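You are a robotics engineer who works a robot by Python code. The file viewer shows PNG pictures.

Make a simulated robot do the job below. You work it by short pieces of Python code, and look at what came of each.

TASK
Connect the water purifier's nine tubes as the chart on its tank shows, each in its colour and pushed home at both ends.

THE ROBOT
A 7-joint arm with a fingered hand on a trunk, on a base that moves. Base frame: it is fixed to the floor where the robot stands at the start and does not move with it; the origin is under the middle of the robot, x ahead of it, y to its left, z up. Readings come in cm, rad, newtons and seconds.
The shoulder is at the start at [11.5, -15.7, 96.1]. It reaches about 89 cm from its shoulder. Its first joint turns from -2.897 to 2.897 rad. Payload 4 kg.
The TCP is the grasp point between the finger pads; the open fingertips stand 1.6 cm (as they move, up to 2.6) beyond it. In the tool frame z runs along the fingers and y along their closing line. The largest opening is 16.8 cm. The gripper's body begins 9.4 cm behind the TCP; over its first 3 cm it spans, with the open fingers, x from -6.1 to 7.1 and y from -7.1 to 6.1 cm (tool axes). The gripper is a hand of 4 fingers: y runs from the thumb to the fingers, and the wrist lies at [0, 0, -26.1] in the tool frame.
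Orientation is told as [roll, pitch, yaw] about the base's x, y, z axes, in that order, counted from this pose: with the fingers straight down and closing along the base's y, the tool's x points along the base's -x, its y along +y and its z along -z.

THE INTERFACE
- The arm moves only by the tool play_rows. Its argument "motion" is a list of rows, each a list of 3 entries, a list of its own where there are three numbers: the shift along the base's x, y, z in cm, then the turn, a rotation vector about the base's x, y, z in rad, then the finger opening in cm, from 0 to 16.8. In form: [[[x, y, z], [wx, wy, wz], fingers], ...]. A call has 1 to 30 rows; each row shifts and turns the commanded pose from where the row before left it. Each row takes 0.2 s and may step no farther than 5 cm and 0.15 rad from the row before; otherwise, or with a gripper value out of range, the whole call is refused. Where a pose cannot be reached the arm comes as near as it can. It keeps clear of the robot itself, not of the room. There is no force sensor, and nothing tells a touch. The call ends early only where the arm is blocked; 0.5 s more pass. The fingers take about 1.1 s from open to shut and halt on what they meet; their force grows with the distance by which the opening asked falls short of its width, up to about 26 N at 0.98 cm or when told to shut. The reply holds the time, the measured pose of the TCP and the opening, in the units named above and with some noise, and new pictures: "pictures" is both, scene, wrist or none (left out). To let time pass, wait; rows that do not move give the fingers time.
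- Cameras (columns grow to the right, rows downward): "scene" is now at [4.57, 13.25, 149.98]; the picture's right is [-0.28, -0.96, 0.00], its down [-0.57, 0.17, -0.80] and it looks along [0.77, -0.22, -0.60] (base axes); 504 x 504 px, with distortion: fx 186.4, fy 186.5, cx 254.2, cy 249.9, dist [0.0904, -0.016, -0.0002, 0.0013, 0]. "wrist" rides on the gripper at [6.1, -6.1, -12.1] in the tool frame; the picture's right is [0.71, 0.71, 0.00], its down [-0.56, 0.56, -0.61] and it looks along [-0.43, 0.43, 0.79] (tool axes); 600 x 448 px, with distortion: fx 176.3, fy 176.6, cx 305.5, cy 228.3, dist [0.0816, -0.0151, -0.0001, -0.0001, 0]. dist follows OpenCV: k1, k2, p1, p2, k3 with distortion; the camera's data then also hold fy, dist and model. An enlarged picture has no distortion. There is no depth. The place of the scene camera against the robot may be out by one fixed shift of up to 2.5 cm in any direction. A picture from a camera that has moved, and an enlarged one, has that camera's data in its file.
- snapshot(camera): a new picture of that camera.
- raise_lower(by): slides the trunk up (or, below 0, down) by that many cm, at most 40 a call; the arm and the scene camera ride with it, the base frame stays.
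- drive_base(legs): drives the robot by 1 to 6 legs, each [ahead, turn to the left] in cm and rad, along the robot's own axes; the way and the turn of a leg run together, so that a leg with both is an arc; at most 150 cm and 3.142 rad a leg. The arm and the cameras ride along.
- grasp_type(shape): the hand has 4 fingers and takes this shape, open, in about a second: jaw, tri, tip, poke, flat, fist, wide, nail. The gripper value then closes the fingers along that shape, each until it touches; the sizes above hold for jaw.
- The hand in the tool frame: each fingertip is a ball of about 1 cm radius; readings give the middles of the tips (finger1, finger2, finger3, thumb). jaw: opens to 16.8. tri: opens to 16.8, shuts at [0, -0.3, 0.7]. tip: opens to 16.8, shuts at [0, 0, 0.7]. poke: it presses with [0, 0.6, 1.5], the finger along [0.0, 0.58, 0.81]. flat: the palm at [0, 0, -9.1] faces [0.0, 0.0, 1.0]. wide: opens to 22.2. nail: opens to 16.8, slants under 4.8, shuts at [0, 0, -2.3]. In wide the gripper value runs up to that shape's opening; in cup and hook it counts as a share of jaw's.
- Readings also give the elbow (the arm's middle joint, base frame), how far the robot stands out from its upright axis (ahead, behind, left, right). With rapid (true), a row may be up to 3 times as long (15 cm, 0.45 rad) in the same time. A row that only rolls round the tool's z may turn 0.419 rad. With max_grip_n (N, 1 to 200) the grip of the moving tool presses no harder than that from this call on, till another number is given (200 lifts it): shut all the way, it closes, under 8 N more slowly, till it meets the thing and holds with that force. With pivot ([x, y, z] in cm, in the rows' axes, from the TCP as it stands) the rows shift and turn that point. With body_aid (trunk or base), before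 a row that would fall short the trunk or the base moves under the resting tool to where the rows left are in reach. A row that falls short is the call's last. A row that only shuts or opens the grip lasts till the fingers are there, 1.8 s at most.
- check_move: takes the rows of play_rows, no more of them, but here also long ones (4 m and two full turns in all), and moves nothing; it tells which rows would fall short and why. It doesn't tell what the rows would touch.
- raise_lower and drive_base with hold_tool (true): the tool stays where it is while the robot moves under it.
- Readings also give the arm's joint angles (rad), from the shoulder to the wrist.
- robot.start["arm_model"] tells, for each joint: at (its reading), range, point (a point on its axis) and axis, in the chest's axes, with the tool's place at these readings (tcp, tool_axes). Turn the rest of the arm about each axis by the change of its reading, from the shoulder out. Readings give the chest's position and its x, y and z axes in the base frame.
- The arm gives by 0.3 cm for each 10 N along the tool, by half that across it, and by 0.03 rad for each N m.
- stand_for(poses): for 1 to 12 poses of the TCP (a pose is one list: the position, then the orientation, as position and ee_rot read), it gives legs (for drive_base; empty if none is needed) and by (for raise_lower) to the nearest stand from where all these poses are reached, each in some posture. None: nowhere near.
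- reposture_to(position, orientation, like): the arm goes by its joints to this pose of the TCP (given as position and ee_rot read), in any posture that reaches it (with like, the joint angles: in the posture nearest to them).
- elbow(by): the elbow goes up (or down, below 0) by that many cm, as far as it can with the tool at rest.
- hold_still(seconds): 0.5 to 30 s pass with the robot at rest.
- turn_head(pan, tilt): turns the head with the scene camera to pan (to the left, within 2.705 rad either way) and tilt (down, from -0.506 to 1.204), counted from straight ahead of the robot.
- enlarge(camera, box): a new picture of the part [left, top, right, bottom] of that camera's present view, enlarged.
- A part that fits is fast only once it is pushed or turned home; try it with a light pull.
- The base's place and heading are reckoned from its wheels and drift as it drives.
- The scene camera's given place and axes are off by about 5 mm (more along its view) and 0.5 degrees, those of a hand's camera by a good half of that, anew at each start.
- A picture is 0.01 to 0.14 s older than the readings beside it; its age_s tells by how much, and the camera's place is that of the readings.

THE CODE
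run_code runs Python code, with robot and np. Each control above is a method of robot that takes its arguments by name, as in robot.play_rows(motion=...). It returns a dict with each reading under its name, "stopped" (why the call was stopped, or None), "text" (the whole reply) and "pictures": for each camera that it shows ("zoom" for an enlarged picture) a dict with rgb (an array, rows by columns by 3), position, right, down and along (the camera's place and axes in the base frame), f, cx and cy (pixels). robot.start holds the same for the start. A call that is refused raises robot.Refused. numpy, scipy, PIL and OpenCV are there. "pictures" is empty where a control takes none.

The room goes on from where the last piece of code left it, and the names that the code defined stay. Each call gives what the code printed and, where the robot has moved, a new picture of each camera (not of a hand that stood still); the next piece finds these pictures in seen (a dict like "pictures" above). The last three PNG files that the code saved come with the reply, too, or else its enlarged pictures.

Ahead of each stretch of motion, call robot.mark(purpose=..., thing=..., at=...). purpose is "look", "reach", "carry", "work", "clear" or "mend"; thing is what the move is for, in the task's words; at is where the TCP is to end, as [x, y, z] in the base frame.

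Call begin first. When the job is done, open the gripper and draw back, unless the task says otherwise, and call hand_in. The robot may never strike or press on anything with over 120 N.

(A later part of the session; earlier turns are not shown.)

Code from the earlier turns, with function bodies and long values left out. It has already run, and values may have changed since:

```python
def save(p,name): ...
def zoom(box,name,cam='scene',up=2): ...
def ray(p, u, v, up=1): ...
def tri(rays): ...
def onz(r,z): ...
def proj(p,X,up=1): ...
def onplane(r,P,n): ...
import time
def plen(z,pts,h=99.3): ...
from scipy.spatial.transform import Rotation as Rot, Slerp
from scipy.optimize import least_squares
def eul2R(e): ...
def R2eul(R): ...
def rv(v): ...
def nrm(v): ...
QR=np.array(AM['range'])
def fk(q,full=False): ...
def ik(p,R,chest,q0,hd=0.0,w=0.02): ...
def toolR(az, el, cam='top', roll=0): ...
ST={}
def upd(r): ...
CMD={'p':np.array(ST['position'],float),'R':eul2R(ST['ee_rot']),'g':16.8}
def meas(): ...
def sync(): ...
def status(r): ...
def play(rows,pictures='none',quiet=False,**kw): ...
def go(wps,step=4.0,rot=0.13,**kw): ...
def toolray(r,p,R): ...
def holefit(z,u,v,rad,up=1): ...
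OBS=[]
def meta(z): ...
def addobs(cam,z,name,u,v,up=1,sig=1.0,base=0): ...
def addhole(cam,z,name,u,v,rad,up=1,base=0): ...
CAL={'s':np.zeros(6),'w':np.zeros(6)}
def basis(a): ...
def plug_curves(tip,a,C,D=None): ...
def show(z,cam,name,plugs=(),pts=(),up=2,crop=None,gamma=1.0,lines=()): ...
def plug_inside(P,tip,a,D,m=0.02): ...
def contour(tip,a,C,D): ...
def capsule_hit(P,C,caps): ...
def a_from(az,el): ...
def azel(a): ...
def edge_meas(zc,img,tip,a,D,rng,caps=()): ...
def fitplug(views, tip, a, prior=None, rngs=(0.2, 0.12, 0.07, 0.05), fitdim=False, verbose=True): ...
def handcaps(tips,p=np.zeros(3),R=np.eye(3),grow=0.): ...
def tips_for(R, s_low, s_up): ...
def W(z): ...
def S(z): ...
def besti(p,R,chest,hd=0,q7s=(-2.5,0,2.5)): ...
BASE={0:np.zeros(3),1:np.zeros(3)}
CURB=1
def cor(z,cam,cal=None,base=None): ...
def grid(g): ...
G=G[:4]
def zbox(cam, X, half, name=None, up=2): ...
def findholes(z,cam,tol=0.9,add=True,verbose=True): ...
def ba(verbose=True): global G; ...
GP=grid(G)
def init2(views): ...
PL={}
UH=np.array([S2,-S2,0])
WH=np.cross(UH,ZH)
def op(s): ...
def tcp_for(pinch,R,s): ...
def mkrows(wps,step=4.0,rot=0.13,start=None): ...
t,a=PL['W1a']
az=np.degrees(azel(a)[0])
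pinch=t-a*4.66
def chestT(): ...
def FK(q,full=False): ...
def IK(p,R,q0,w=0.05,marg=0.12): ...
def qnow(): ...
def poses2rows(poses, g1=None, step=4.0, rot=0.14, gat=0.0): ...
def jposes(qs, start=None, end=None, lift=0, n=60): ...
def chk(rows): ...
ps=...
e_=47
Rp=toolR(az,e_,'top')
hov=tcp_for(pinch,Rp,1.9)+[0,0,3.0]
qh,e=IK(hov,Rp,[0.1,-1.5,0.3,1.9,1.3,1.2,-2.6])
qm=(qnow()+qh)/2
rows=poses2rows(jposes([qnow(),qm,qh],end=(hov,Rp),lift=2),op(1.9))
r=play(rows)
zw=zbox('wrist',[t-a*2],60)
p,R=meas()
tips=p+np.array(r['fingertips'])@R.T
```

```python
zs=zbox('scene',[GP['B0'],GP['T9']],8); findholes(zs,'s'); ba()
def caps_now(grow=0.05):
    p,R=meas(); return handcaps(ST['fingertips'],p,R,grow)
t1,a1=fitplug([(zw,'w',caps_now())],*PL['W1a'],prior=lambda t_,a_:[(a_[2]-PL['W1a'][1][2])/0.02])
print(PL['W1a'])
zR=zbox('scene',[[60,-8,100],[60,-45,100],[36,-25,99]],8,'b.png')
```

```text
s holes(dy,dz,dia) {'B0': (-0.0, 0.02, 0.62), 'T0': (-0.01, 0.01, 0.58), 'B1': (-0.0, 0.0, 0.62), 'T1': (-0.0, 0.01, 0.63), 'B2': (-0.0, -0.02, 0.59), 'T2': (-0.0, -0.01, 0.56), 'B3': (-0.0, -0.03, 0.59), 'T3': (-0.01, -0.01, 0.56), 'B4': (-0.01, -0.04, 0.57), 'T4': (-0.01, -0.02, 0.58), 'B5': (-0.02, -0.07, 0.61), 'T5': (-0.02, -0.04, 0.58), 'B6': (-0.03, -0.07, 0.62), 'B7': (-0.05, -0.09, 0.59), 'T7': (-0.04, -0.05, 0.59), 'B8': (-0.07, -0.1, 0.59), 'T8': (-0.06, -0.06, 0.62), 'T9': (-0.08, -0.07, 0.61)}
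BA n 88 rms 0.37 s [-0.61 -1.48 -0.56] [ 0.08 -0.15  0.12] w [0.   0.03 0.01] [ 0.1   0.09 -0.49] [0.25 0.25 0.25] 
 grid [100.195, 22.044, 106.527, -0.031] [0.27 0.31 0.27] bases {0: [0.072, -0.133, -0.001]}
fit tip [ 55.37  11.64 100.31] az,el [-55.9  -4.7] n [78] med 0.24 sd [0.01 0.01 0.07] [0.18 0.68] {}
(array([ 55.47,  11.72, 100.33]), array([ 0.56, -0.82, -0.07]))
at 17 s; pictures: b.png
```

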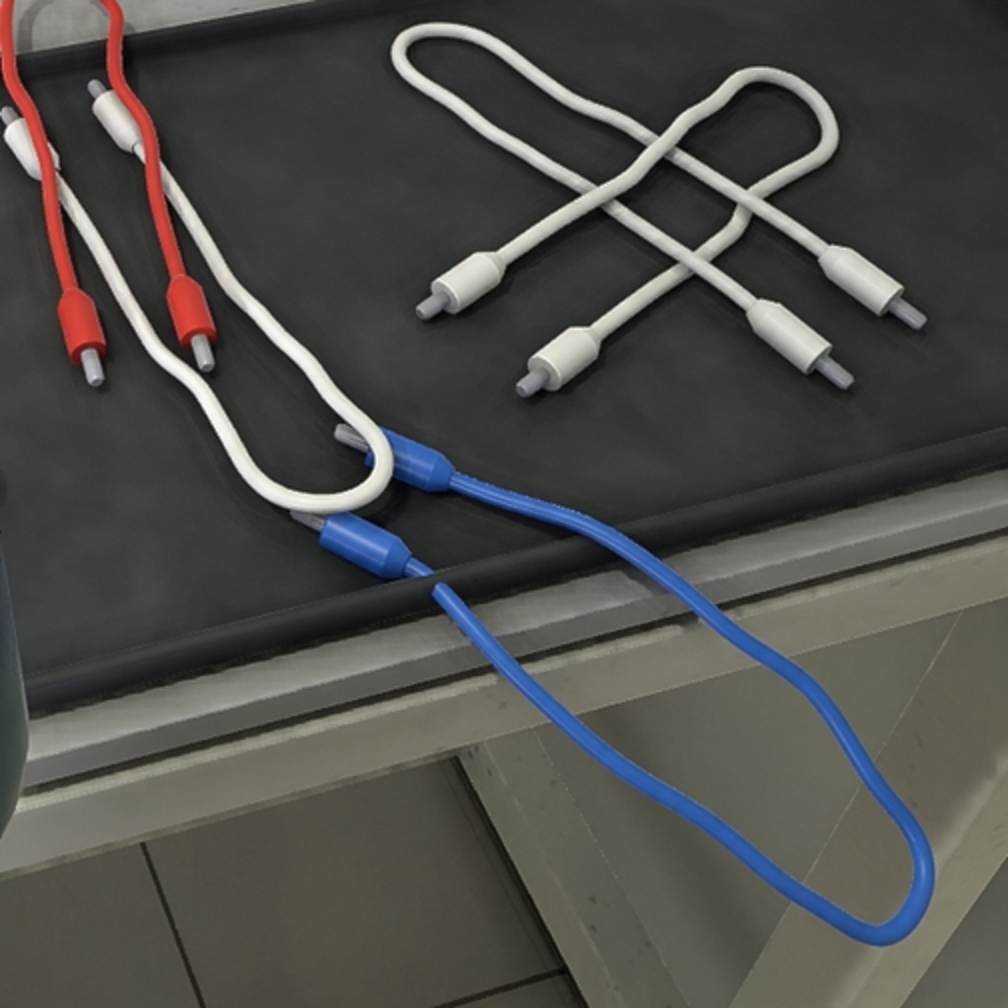

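```python
def lowmid():
    p,R=meas(); f=np.array(ST['fingertips']); return p+R@((f[1]+f[2])/2)
def finfo():
    f=np.array(ST['fingertips']); uw=np.c_[f@UH,f@WH,f[:,2]]; print('g',ST['gripper_width'],'tips(u,w,z): upper',uw[0],uw[3],'lower',uw[1],uw[2],'lowmid',lowmid())
off=CMD['p']-meas()[0]
robot.mark(purpose='reach',thing='white tube',at=tcp_for(pinch,Rp,1.26).tolist())
pz=pinch+[0,0,0.05]+off
rows=mkrows([(tcp_for(pz,Rp,1.9),None,None,1.2),(tcp_for(pz,Rp,1.65),None,op(1.65)),(tcp_for(pz,Rp,1.4),None,op(1.4))])
r=play(rows,max_grip_n=12); finfo()
za=zbox('wrist',[t-a*2.5],55,'a.png')
r=go([(tcp_for(pz,Rp,1.26),None,0.0)]); r=play([[[0,0,0],[0,0,0],0.0]]*2); finfo()
zw=zbox('wrist',[t-a*2.5],55,'b.png')
```

```text
t 18.2 stop None p [ 53.27  15.27 102.22] e [-0.583, 0.496, 1.23] g 2.34 q [-0.76 -0.6  -0.09  2.48  1.14  0.99 -2.52] chest [ 14.07   0.04 110.39]
   err [0.   0.11 0.17] [ 0.01 -0.    0.  ]
g 2.34 tips(u,w,z): upper [ 1.24 -1.15  0.41] [1.3  1.29 0.44] lower [-1.29 -1.29  0.45] [-1.02  0.96  0.46] lowmid [ 52.83  15.63 101.1 ]
t 19.6 stop None p [ 53.06  15.19 101.97] e [-0.582, 0.5, 1.234] g 0.33 q [-0.76 -0.6  -0.08  2.49  1.13  0.99 -2.51] chest [ 14.06   0.05 110.39]
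   err [-0.15 -0.05  0.02] [ 0. -0.  0.]
t 20.5 stop None p [ 53.01  15.23 101.98] e [-0.583, 0.505, 1.236] g 0.0 q [-0.76 -0.6  -0.08  2.48  1.13  0.99 -2.51] chest [ 14.05   0.06 110.39]
   err [-0.2  -0.01  0.03] [-0.    0.    0.01]
g 0.0 tips(u,w,z): upper [ 0.69 -0.69  0.95] [0.69 0.65 0.84] lower [-0.89 -0.88  1.02] [-0.71  0.75  0.83] lowmid [ 52.98  15.15 100.76]
at 21 s; pictures: scene, wrist, a.png, b.png
```

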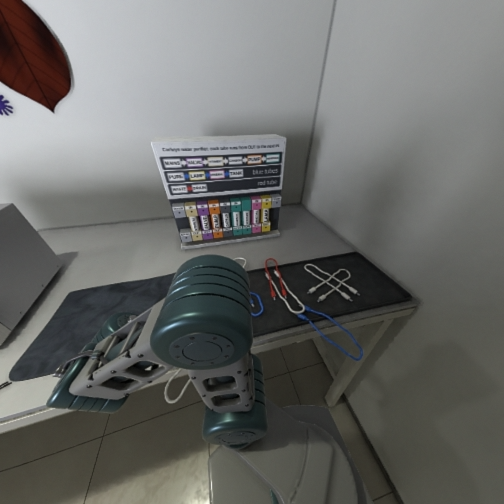

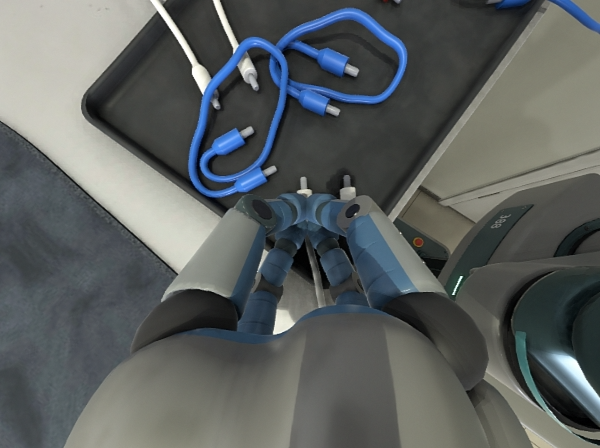

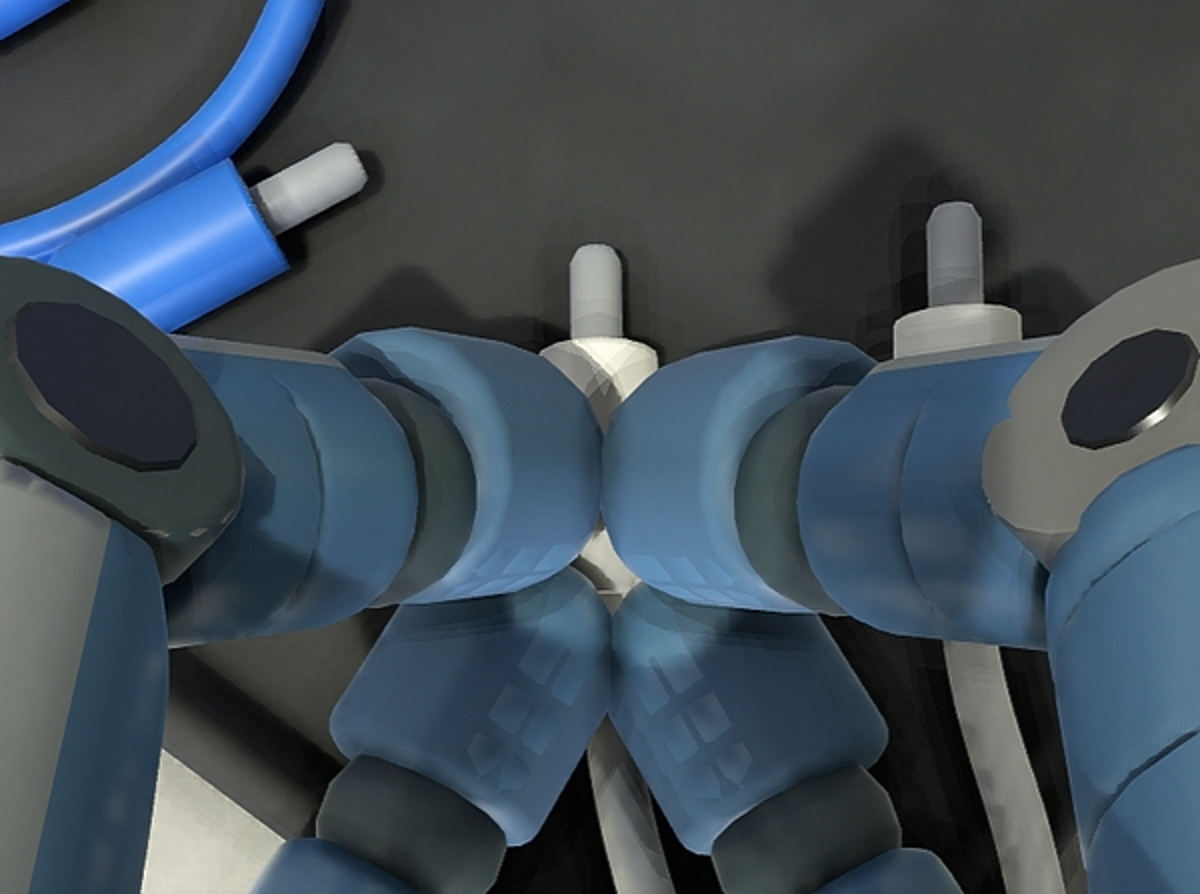

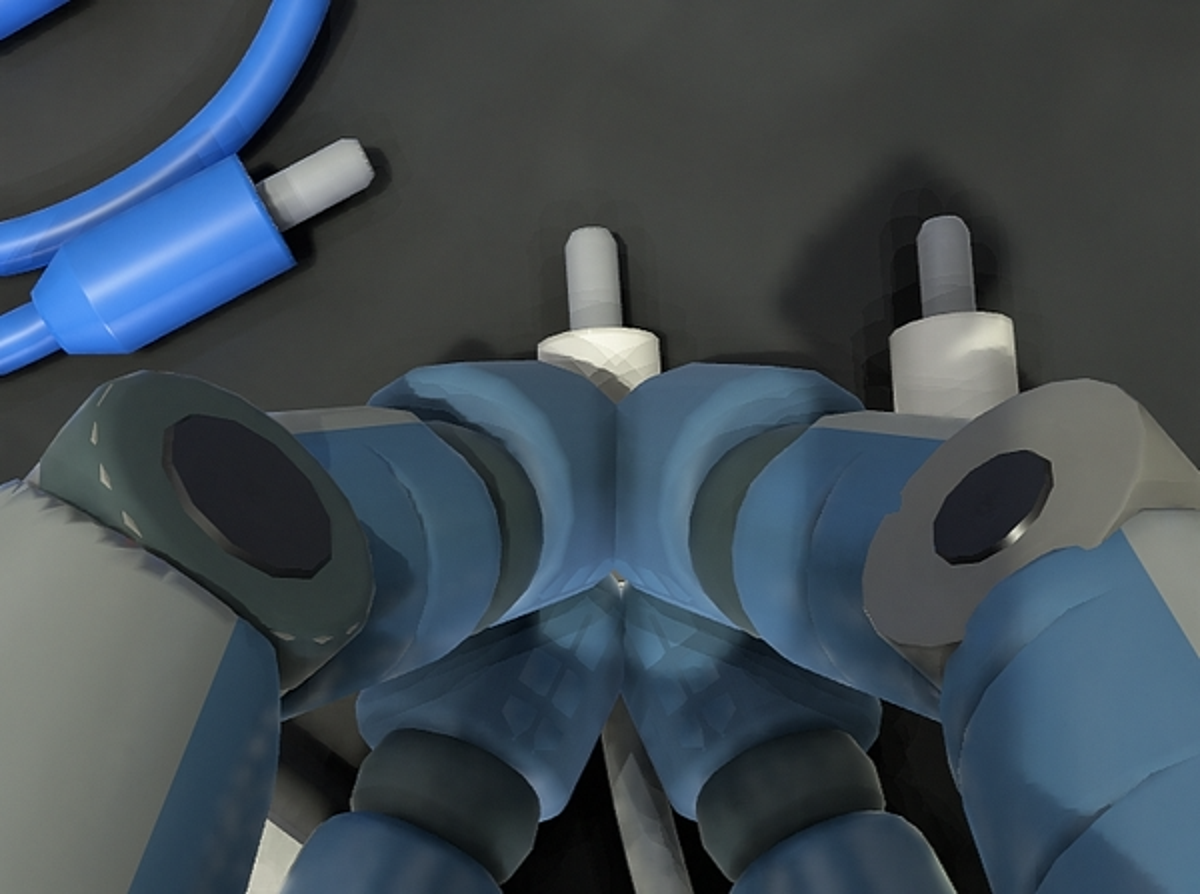

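```python
robot.mark(purpose='carry',thing='white tube',at=(CMD['p']+[0,0,2]).tolist())
r=go([(CMD['p']+[0,0,2],None,None,0.8)]); finfo()
zw=zbox('wrist',[t-a*2.5+[0,0,1]],70,'b.png')
```

```text
t 21.9 stop None p [ 53.09  15.23 104.17] e [-0.583, 0.505, 1.238] g 0.0 q [-0.76 -0.61 -0.11  2.44  1.25  1.03 -2.64] chest [ 14.08   0.05 110.39]
   err [-0.12 -0.01  0.22] [-0.    0.    0.01]
g 0.0 tips(u,w,z): upper [ 0.68 -0.61  0.73] [0.57 0.63 0.87] lower [-0.89 -0.88  1.02] [-0.71  0.75  0.83] lowmid [ 53.06  15.15 102.95]
at 22 s; pictures: scene, wrist, b.png
```

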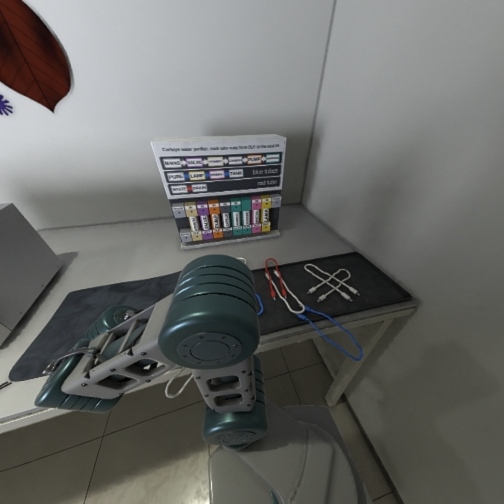

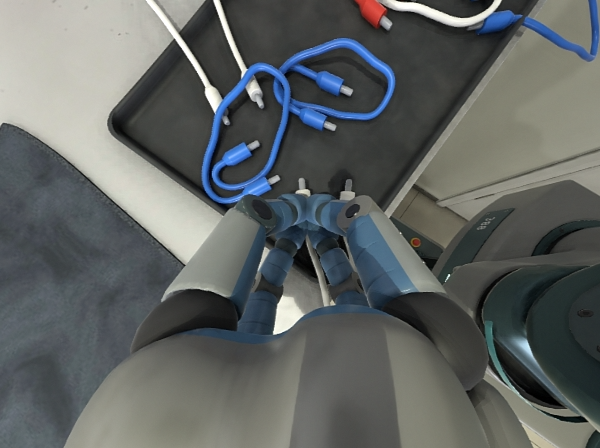

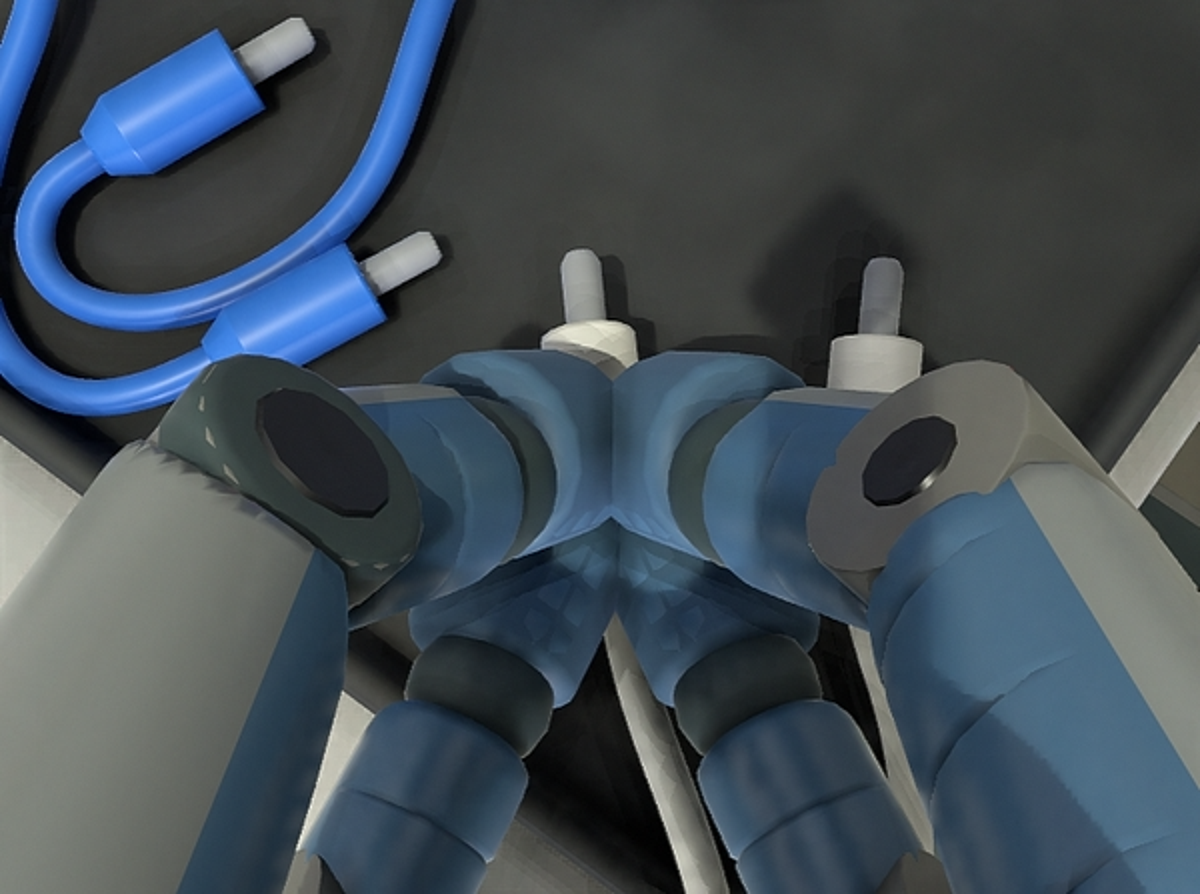

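```python
def onfloor(zf):
    return lambda t_,a_:[(min((t_-a_*1.31)[2],(t_-a_*3.5)[2])-0.7-zf)/0.08,a_[2]/0.08]
def init1(z,cam,tp,jp,h,up=2):
    A=onz(ray(cor(z,cam),*tp,up),h);B_=onz(ray(cor(z,cam),*jp,up),h); return A,nrm(A-B_)
t2,a2=fitplug([(zw,'w',caps_now(0.15))],*init1(zw,'w',(578,252),(588,325),100.4),prior=onfloor(99.7))
t3,a3=fitplug([(zw,'w',caps_now(0.15))],*init1(zw,'w',(884,260),(878,340),101.0),prior=lambda t_,a_:[a_[2]/0.1])
p,R=meas(); caps=handcaps([[1.75,0,.43],[0,1.75,.43],[-1.75,0,.43],[0,-1.75,.43]],np.array([53.27,15.27,102.22]),R,.15)
t4,a4=fitplug([(za,'w',caps)],*init1(za,'w',(596,247),(597,340),100.4),prior=onfloor(99.7))
print(PL['W1a'][0],PL['W1b'][0])
show(zw,'w','a.png',[(t2,a2),(t3,a3)],pts=p+np.array(ST['fingertips'])@R.T);
zs=zbox('scene',[[42,26,99]],45,'b.png',up=1)
```

```text
fit tip [ 55.86  11.82 102.57] az,el [-49.7  -6.7] n [44] med 0.63 sd [0.04 0.05 0.17] [0.48 0.92] {}
fit tip [ 52.16   9.25 102.38] az,el [-61.3  -0.4] n [41] med 0.52 sd [0.01 0.09 0.19] [0.57 1.08] {}
fit tip [ 55.39  12.23 101.29] az,el [-54.3  -9.7] n [32] med 0.37 sd [0.04 0.06 0.21] [0.45 0.89] {}
[ 55.47  11.72 100.33] [ 52.45   9.27 100.71]
at 24 s; pictures: a.png, b.png
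```

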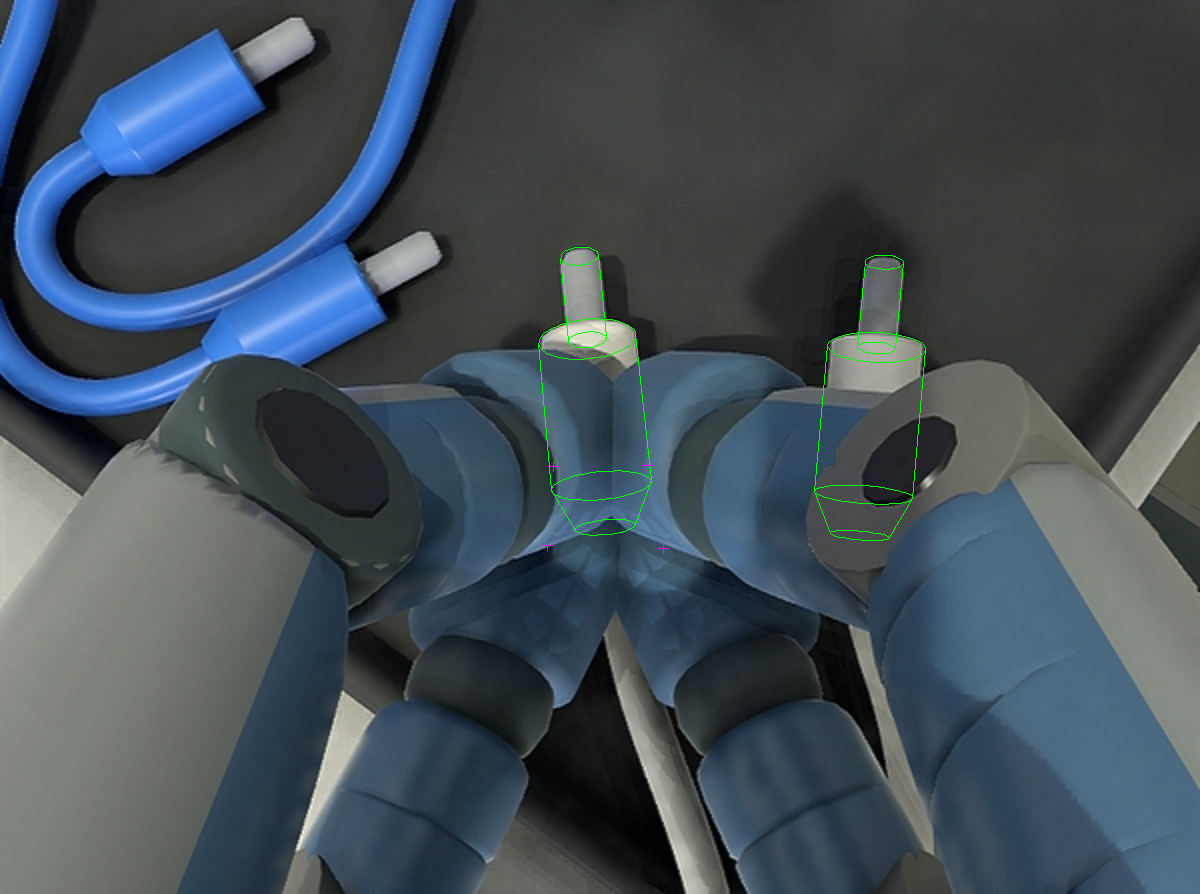

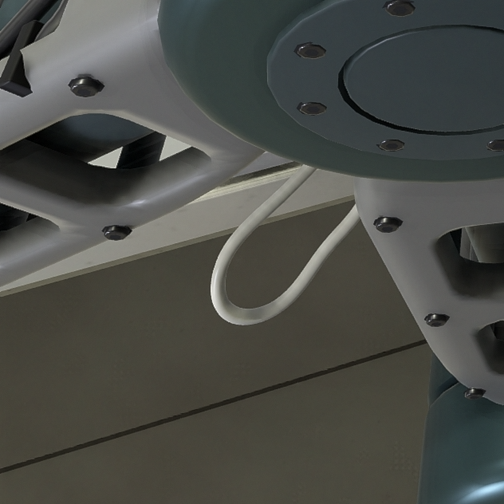

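```python
def inhand(t_,a_):
    p,R=meas(); return R.T@(t_-p),R.T@a_
def outhand(h,pose=None):
    p,R=pose or meas(); return p+R@h[0],R@h[1]
HAND=inhand(t2,a2); print(HAND)
p1=CMD['p']+[1,0,7]; q1,e1=IK(p1,CMD['R'],qnow())
q2,e2=IK(np.array([62,14,119.]),toolR(-75,72,'top'),[0.3,-1.0,0.2,1.6,0.4,1.6,-2.0]); q2=np.array([0.35,-1.0,0.22,1.55,0.35,1.5,-1.9]); print(q1,e1,FK(q2)[0],FK(q2)[1][:,2])
ps=jposes([qnow(),q1,q2]); print(np.array([p for p,R in ps[::8]]))
rows=poses2rows(ps,step=3,rot=0.12); r=chk(rows)
```

```text
(array([ 1.25, -1.73,  4.16]), array([ 0.39, -0.52,  0.76]))
[-0.99 -0.22 -0.17  2.3   1.45  0.93 -2.98] 1.96 [ 64.82  12.28 107.32] [-0.09 -0.1  -0.99]
[[ 53.21  15.24 103.95]
 [ 53.88  14.9  107.79]
 [ 54.56  15.98 109.58]
 [ 56.21  17.72 110.05]
 [ 58.94  18.86 109.86]
 [ 62.48  19.24 109.2 ]
 [ 65.63  18.17 108.32]
 [ 65.98  14.52 107.53]]
12 rows: every row is in reach
at 26 s; pictures: scene, wrist
```

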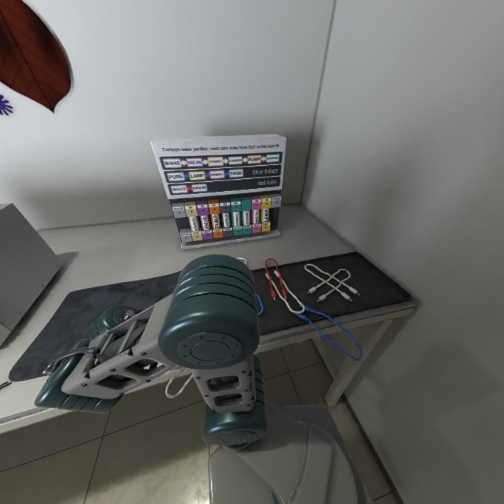

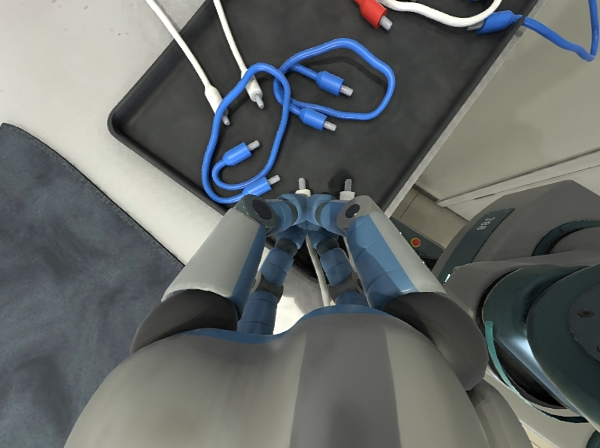

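```python
q1=qnow()+[0.1,-0.02,-0.05,-0.38,-0.15,0.2,0.15]; q2=np.array([0.35,-0.95,0.12,1.25,0.35,1.6,-1.5])
ps=jposes([qnow(),q1,q2]); print(np.array([p for p,R in ps[::8]]),ps[-1][0],ps[-1][1][:,2])
rows=poses2rows(ps,step=3,rot=0.12); r=chk(rows)
if 'every row' in r['text']:
    robot.mark(purpose='carry',thing='white tube',at=ps[-1][0].tolist())
    r=play(rows); finfo()
    zw=zbox('wrist',[meas()[0]+meas()[1]@[0,0,2]],70,'a.png'); zs=zbox('scene',[meas()[0]-[0,0,5]],60,'b.png')
```

```text
[[ 53.21  15.24 103.95]
 [ 52.44  20.74 105.23]
 [ 52.59  24.94 107.61]
 [ 53.77  27.62 110.52]
 [ 56.16  28.31 113.64]
 [ 59.53  26.8  116.47]
 [ 63.43  22.95 118.55]
 [ 67.24  16.72 119.48]] [ 68.48  13.78 119.47] [ 0.14  0.1  -0.98]
15 rows: every row is in reach
t 31.8 stop None p [ 68.47  13.68 119.53] e [0.081, -0.153, 0.171] g 0.0 q [ 0.31 -0.91  0.11  1.26  0.41  1.6  -1.56] chest [ 13.89  -0.1  110.49]
   err [-0.01 -0.1   0.06] [0. 0. 0.]
g 0.0 tips(u,w,z): upper [ 0.68 -0.61  0.73] [0.57 0.63 0.87] lower [-0.85 -0.86  0.96] [-0.71  0.75  0.83] lowmid [ 68.98  14.44 118.77]
at 33 s; pictures: scene, wrist, a.png, b.png
```

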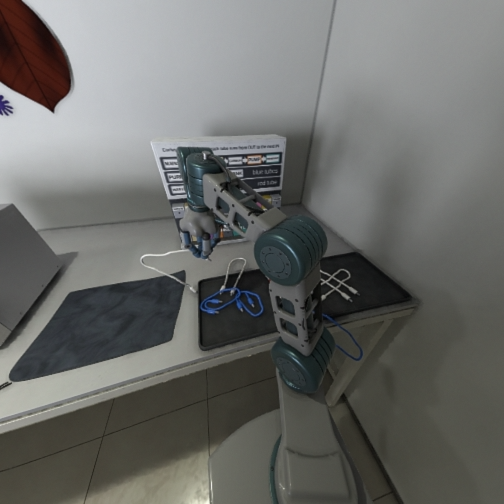

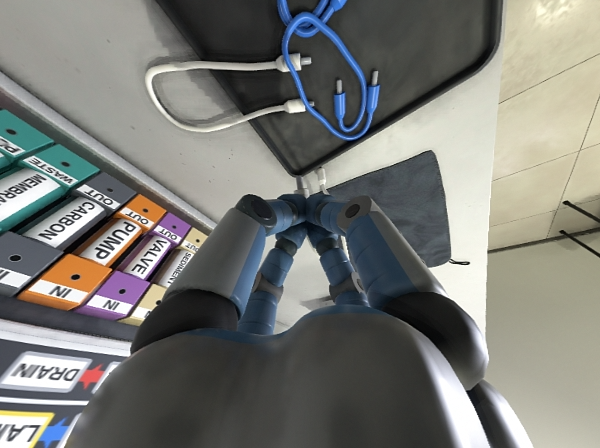

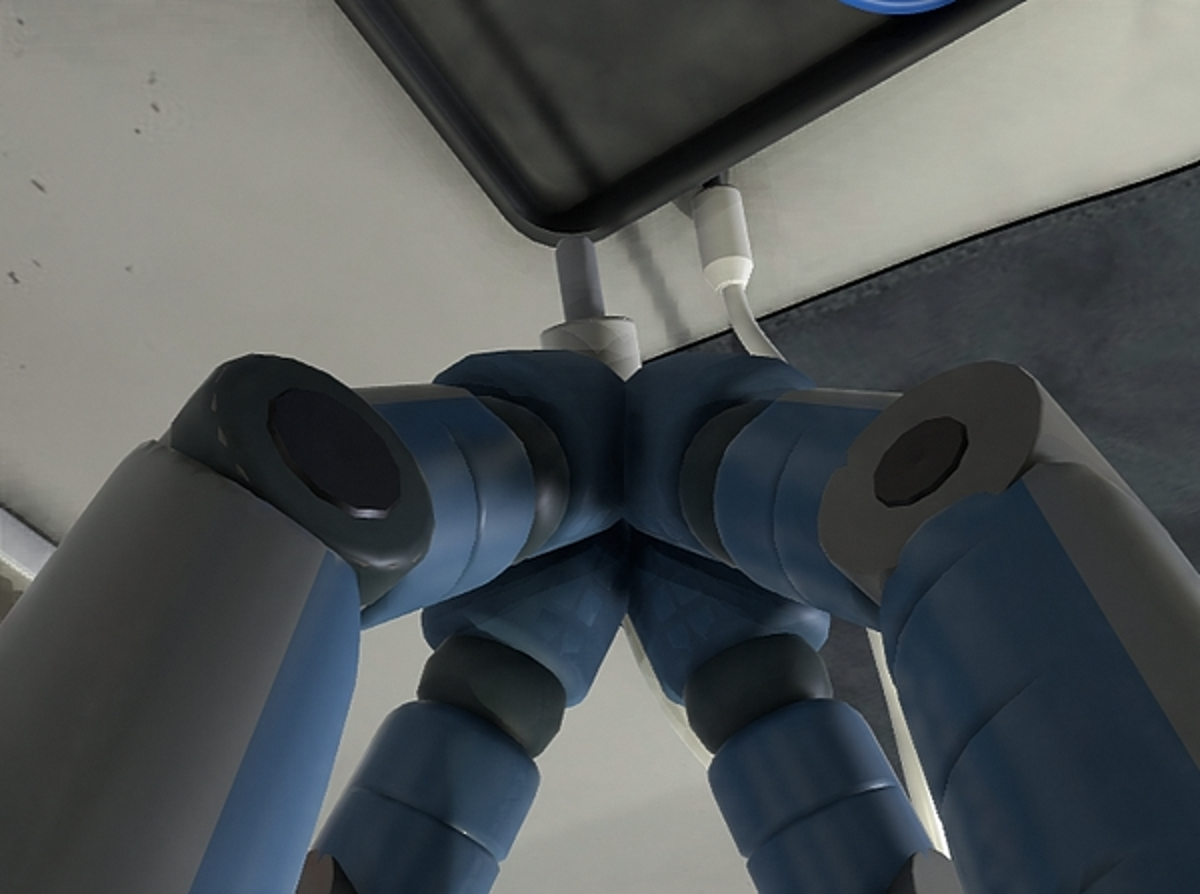

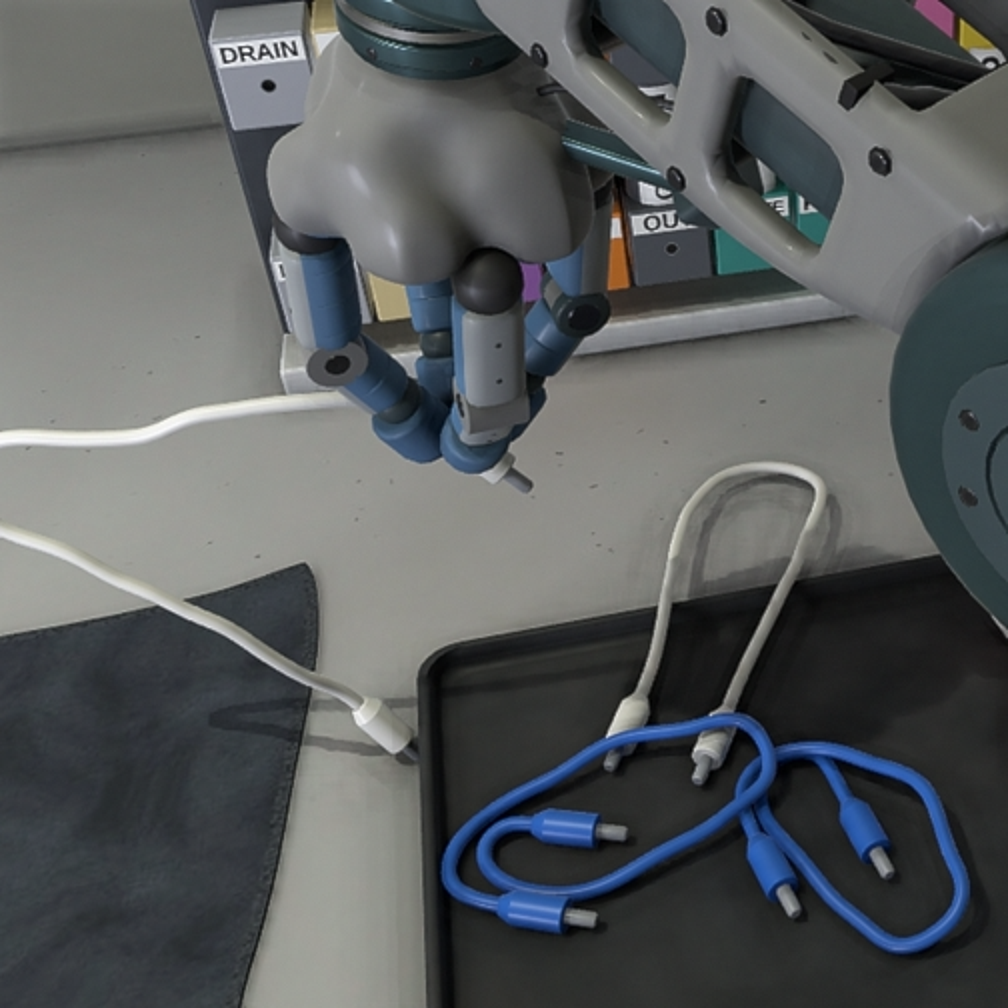

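```python
zs2=zbox('scene',[outhand(HAND)[0]],42)
t_,a_=outhand(HAND)
t5,a5=fitplug([(zw,'w',caps_now(0.15))],*init1(zw,'w',(574,239),(586,320),t_[2]+0.0),rngs=(.3,.2,.1,.07),prior=lambda t,a:np.r_[(t-a*4.4-lowmid())/0.3]) if False else (None,None)
def px_init(z,cam,tp,up=2,L=4.45):
    o,d=ray(cor(z,cam),*tp,up); m=lowmid(); s0=(m-o)@d; h2=L*L-np.linalg.norm(o+d*s0-m)**2; T=o+d*(s0+np.sqrt(max(h2,0))); return T,nrm(T-m)
pinchprior=lambda t,a:np.cross(t-lowmid(),a)/0.25
t5,a5=fitplug([(zw,'w',caps_now(0.15))],*px_init(zw,'w',(574,241)),prior=pinchprior); print(inhand(t5,a5),(t5-lowmid())@a5)
print(tri([ray(W(zw),574,241,2),ray(S(zs),529,488,2)]))
t6,a6=fitplug([(zw,'w',caps_now(0.15)),(zs2,'s',caps_now(0.15))],t5,a5,prior=pinchprior); print(inhand(t6,a6),(t6-lowmid())@a6)
show(zs2,'s','b.png',[(t5,a5)],up=5,crop=[170,150,330,310],pts=meas()[0]+np.array(ST['fingertips'])@meas()[1].T);
zh=zbox('wrist',[GP['B5'],GP['T3'],GP['B1'],GP['T1']],10); findholes(zh,'w'); ba(); GP=grid(G)
```

```text
fit tip [ 68.17  11.92 115.35] az,el [-108.4  -43.9] n [43] med 0.51 sd [0.06 0.06 0.14] [0.75 1.24] {}
(array([ 1.22, -2.  ,  3.89]), array([ 0.44, -0.68,  0.58])) 4.279177634569364
(array([ 68.31,  12.19, 115.33]), [0.17, 0.17])
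fit tip [ 68.26  12.04 115.16] az,el [-108.7  -45.3] n [45, 28] med 0.58 sd [0.02 0.02 0.02] [0.81 1.04] {}
(array([ 1.15, -1.91,  4.11]), array([ 0.44, -0.67,  0.6 ])) 4.3282195550892055
w holes(dy,dz,dia) {'B1': (-0.17, -0.16, 0.67), 'B2': (-0.16, -0.16, 0.66), 'T2': (-0.11, -0.17, 0.67), 'B3': (-0.16, -0.14, 0.66), 'T3': (-0.12, -0.15, 0.67), 'B4': (-0.15, -0.12, 0.65), 'B5': (-0.15, -0.11, 0.68)}
BA n 95 rms 0.43 s [-0.1  -1.38 -1.05] [ 0.07 -0.16  0.1 ] w [-0.26  0.14  0.6 ] [ 0.14  0.16 -0.42] [0.37 0.27 0.43] 
 grid [100.664, 22.167, 106.021, -0.03] [0.23 0.47 0.38] bases {0: [0.088, -0.21, -0.0]}
at 36 s; pictures: b.png
```

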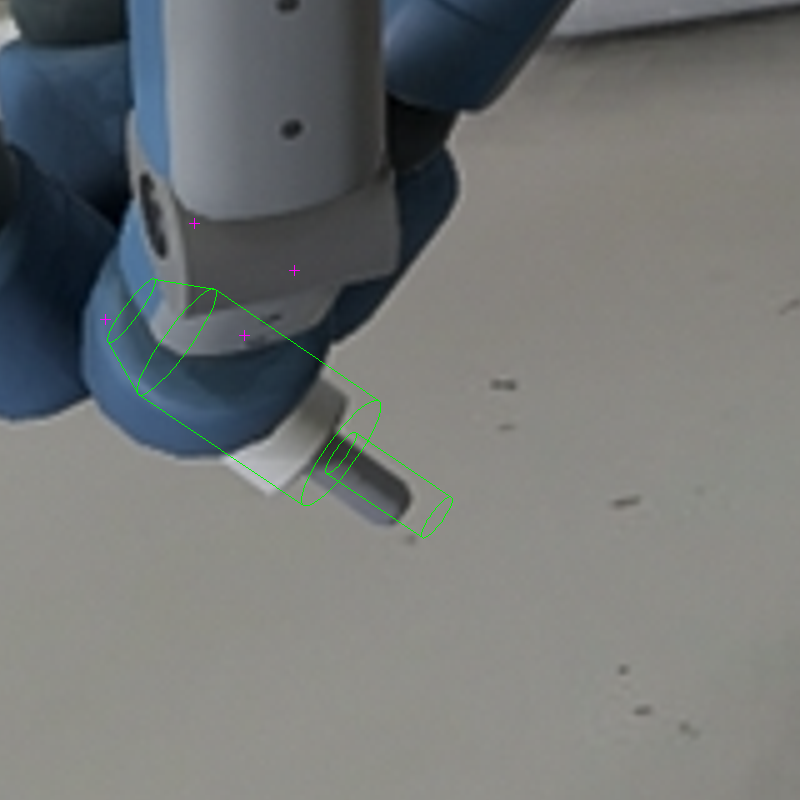

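```python
def ba(verbose=True):
    global G,GP
    free=sorted({o['name'] for o in OBS if len(o['name'])!=2}); others=[b for b in BASE if b!=CURB]
    X0=[tri([ray(cor(o['z'],o['cam'],None,BASE[o['base']]),*o['uv']) for o in OBS if o['name']==n])[0] for n in free]
    groups={}; poses=[]
    for o in OBS:
        key=(o['cam'],o['base'],tuple(o['z']['position']),tuple(o['z']['along']),o['z']['f'],o['z']['cx'],o['z']['cy']); groups.setdefault(key,[]).append(o)
    pid={}
    for k in groups:
        for i,q in enumerate(poses):
            if q[0]==k[0] and q[1]==k[1] and np.linalg.norm(np.subtract(q[2],k[2]))<.04 and np.linalg.norm(np.subtract(q[3],k[3]))<.001: pid[k]=i; break
        else: pid[k]=len(poses); poses.append(k)
    k0=16+3*len(others); k1=k0+3*len(free)
    x0=np.r_[CAL['s'],CAL['w'],G,np.ravel([BASE[b] for b in others]),np.ravel(X0),np.zeros(6*len(poses))]
    psig=np.array([[.05]*3+[.0015]*3 if q[0]=='w' else [.05]*3+[.001]*3 for q in poses])
    def f(x):
        P=grid(x[12:16]); P.update({n:x[k0+3*i:k0+3+3*i] for i,n in enumerate(free)})
        bs={b:x[16+3*i:19+3*i] for i,b in enumerate(others)}; bs[CURB]=None; res=[]; pp=x[k1:].reshape(-1,6)
        for k,os_ in groups.items():
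            zc=cor(os_[0]['z'],k[0],{k[0]:(x[:6] if k[0]=='s' else x[6:12])+pp[pid[k]]},bs[k[1]]); X=np.array([P[o['name']] for o in os_]); r_=proj(zc,X)-np.array([o['uv'] for o in os_])
            r_=(r_/np.array([o['sig'] for o in os_])[:,None]).ravel(); res.append(np.sign(r_)*np.sqrt(8*(np.sqrt(1+r_*r_/4)-1)))
        return np.r_[np.concatenate(res),x[:3]/1.5,x[3:6]/0.006,x[6:9]/[.15,.15,.25],x[9:12]/0.004,(x[16:k0].reshape(-1,3)/[1,1,.02]).ravel(),(pp/psig).ravel()]
    s=least_squares(f,x0,x_scale='jac',max_nfev=25); x=s.x; sd=np.sqrt(np.diag(np.linalg.inv(s.jac.T@s.jac)))
    CAL['s'],CAL['w'],G=x[:6],x[6:12],x[12:16]; GP=grid(G)
    for i,b in enumerate(others): BASE[b]=x[16+3*i:19+3*i]
    if verbose: print('BA n',len(OBS),'rms',np.sqrt((s.fun**2).mean()).round(2),'s',x[:3],x[3:6]*57.3,'w',x[6:9],x[9:12]*57.3,sd[6:9],'\n grid',G.round(3).tolist(),sd[12:15],'bases',{b:BASE[b].round(3).tolist() for b in others})
def addplug(name,views,t,a):
    for v in views:
        zc=cor(v[0],v[1]); d=nrm(t-zc['position'])
        tt,aa=fitplug([v],t,a,prior=lambda t_,a_:np.r_[(t_-t)@d/0.02,(a_-a)/0.01],rngs=(.3,.2,.1,.06),verbose=False)
        addobs(v[1],v[0],name,*proj(zc,tt-aa*0.9),1,0.8,CURB)
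CAL['w'][:3]=[0,0.03,0.01]; CAL['s'][:3]=[-0.61,-1.48,-0.56]
addplug('held1',[(zw,'w',caps_now(0.15)),(zs2,'s',caps_now(0.15))],t6,a6)
t0=time.time(); ba(); print(time.time()-t0)
t6,a6=fitplug([(zw,'w',caps_now(0.15)),(zs2,'s',caps_now(0.15))],t6,a6,prior=pinchprior); HAND=inhand(t6,a6); print(HAND,(t6-lowmid())@a6,np.cross(t6-lowmid(),a6))
t5,a5=fitplug([(zw,'w',caps_now(0.15))],t6,a6,prior=pinchprior)
show(zs2,'s','b.png',[(t6,a6)],up=5,crop=[130,150,330,310],pts=meas()[0]+np.array(ST['fingertips'])@meas()[1].T);
show(zw,'w','a.png',[(t6,a6)],up=4,crop=[200,100,400,320],pts=meas()[0]+np.array(ST['fingertips'])@meas()[1].T,gamma=0.7);
```

```text
BA n 97 rms 0.24 s [-0.58 -1.45 -0.93] [0.11 0.04 0.28] w [-0.03  0.01  0.1 ] [ 0.16  0.03 -0.12] [0.15 0.14 0.23] 
 grid [100.32, 21.76, 106.221, -0.037] [0.19 0.23 0.21] bases {0: [0.014, 0.108, -0.002]}
1.803070068359375
fit tip [ 68.34  12.14 115.1 ] az,el [-108.1  -49.5] n [44, 41] med 0.68 sd [0.01 0.02 0.02] [0.86 1.06] {}
(array([ 1.06, -1.84,  4.18]), array([ 0.42, -0.63,  0.66])) 4.340098096181415 [-0.52  0.26 -0.07]
fit tip [ 68.16  11.94 115.47] az,el [-108.4  -49.9] n [45] med 0.43 sd [0.06 0.06 0.12] [0.83 1.08] {}
at 36 s; pictures: b.png, a.png
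```

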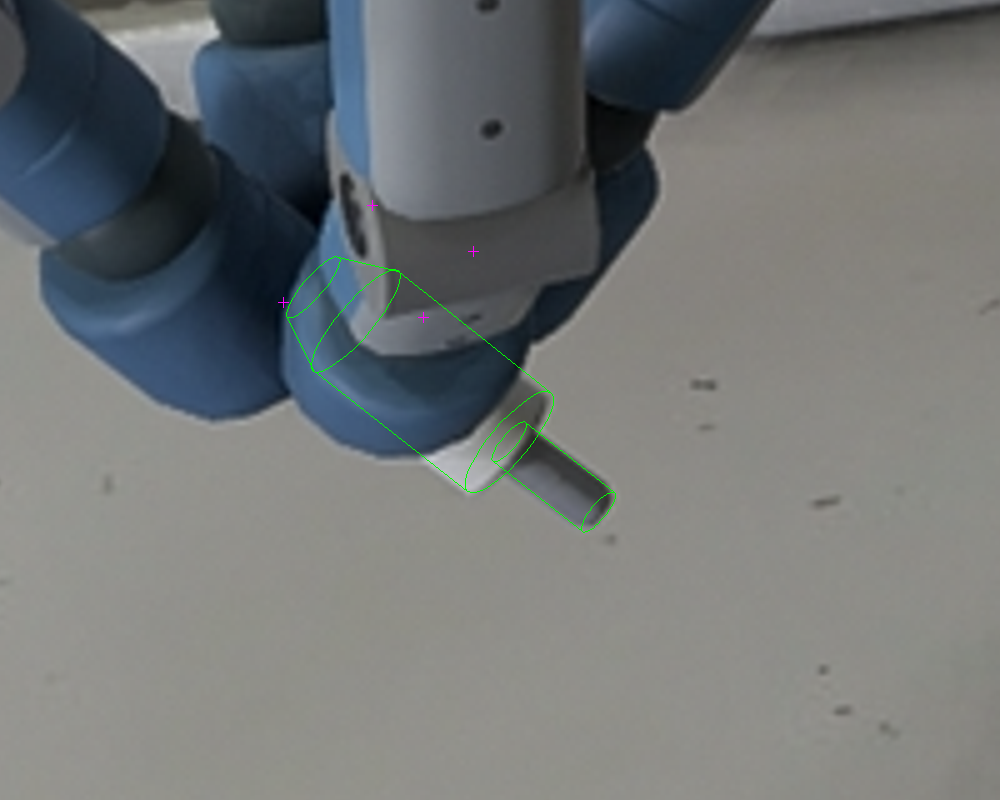

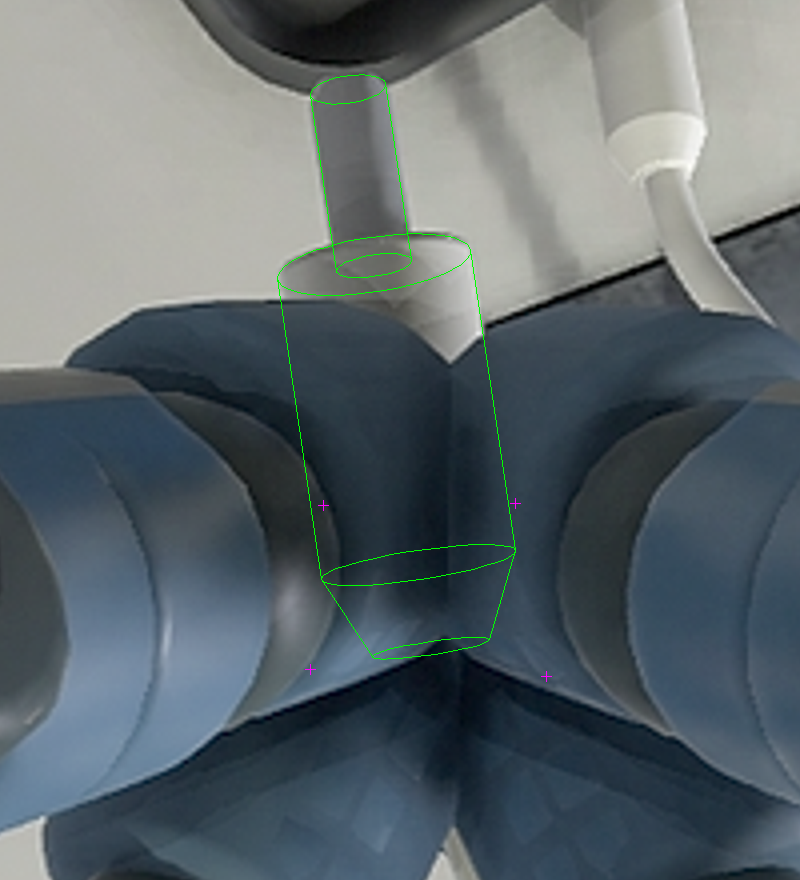

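```python
def NV(): return np.array([np.cos(G[3]),np.sin(G[3]),0])
def pose_for(h,tip,axis,roll=0):
    ha=nrm(h[1]); hu=nrm(UH-ha*(UH@ha)); axis=nrm(axis); up=rv(axis*np.radians(roll))@nrm(np.array([0,0,1.])-axis*axis[2])
    R=np.c_[axis,up,np.cross(axis,up)]@np.c_[ha,hu,np.cross(ha,hu)].T
    return np.array(tip)-R@h[0],R
HAND=(HAND[0],nrm(np.array([0.43,-0.65,0.62])))
pB,RB=pose_for(HAND,GP['B0']-NV()*5,NV()); qB,e=IK(pB,RB,[0.3,-0.9,0.8,0.9,0.6,0.8,2.3]); print(qB,e)
pA,RA=pose_for(HAND,[84,26,117],a_from(0,-0.2)); qA,e=IK(pA,RA,[0.1,-0.7,0.5,0.9,0.5,1.2,2.3]); print(qA,e,pA)
qm,e=IK(np.array([68,21,122.]),toolR(-200,78,'top'),[0.2,-0.9,0.2,1.0,0.3,1.6,0.0]); qm[4:6]=[0.35,1.6]; print(qm,e,FK(qm)[0])
ps=jposes([qnow(),qm,qA],end=(pA,RA),n=120); print(np.array([p for p,R in ps[::12]]))
rows=poses2rows(ps,step=3,rot=0.145); r=chk(rows)
```

```text
[-0.19 -0.55  0.83  0.81  1.09  0.81  2.16] 0.0
[-0.78  0.07  0.56  0.76  1.39  1.04  1.64] 2.68 [ 80.2   26.48 119.71]
[-0.29 -0.16  0.33  0.92  0.35  1.6  -0.29] 2.01 [ 77.42  21.99 121.85]
[[ 68.48  13.78 119.47]
 [ 72.39  15.68 120.77]
 [ 75.41  17.28 121.81]
 [ 77.23  19.27 122.36]
 [ 77.68  22.49 122.18]
 [ 77.83  26.23 121.71]
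 [ 78.62  29.34 121.39]
 [ 79.81  31.32 121.13]
 [ 80.95  31.59 120.81]
 [ 81.31  29.81 120.31]]
29 rows: would fall short: row 24, 27, 28, 29 (row 24: joint 4 at its end (1 is at the shoulder); short by 0.4 cm and 0.14 rad; no clear posture reaches the last pose from here; it does with the tool turned by [0.14, -0.175, 0.122] rad abo
at 38 s; pictures: scene, wrist
```

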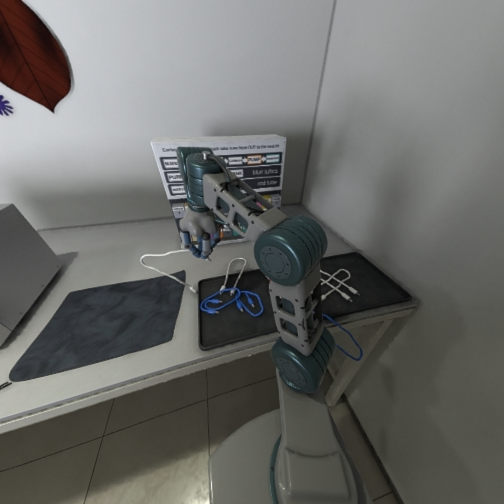

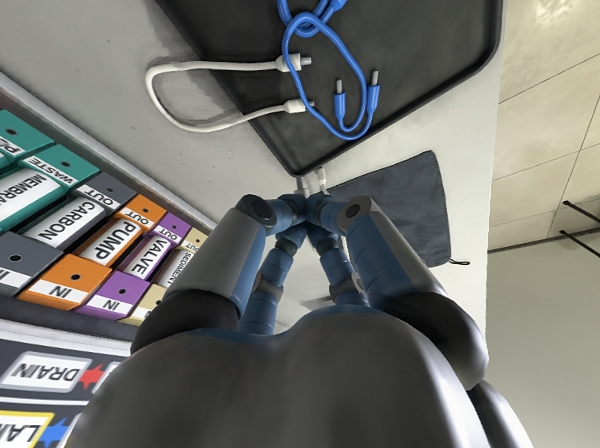

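```python
for roll in (-20,0,20):
    pF,RF=pose_for(HAND,GP['B0']+NV()*1.5,NV(),roll); print(roll,IK(pF,RF,qB),pF-RF[:,2]*26)
qm=np.array([0.15,-0.85,0.12,1.15,0.4,1.6,0.2]); qA=np.array([0.0,-0.75,0.33,1.2,0.75,1.15,2.0])
ps=jposes([qnow(),qm,qA],n=120); print(np.array([p for p,R in ps[::12]]),ps[-1][0],outhand(HAND,ps[-1]))
rows=poses2rows(ps,step=3,rot=0.145); r=chk(rows)
```

```text
-20 (array([-0.62, -0.  ,  1.12,  0.45,  1.14,  0.61,  1.76]), 3.5) [ 81.89  36.11 123.85]
0 (array([-0.54,  0.01,  1.02,  0.48,  0.93,  0.85,  2.04]), 1.35) [ 81.63  29.26 127.46]
20 (array([ 0.07, -0.63,  0.92,  0.59,  0.59,  0.94,  2.56]), 0.0) [ 81.35  21.59 128.51]
[[ 68.48  13.78 119.47]
 [ 68.63  15.47 120.59]
 [ 68.68  17.02 121.53]
 [ 68.63  18.42 122.24]
 [ 68.49  19.68 122.64]
 [ 68.27  20.79 122.69]
 [ 68.89  21.93 122.21]
 [ 70.76  23.03 121.14]
 [ 73.49  23.72 119.53]
 [ 76.64  23.64 117.48]] [ 79.48  22.73 115.36] (array([ 82.86,  24.03, 112.38]), array([ 0.87,  0.42, -0.26]))
26 rows: every row is in reach
at 40 s; pictures: scene, wrist
```

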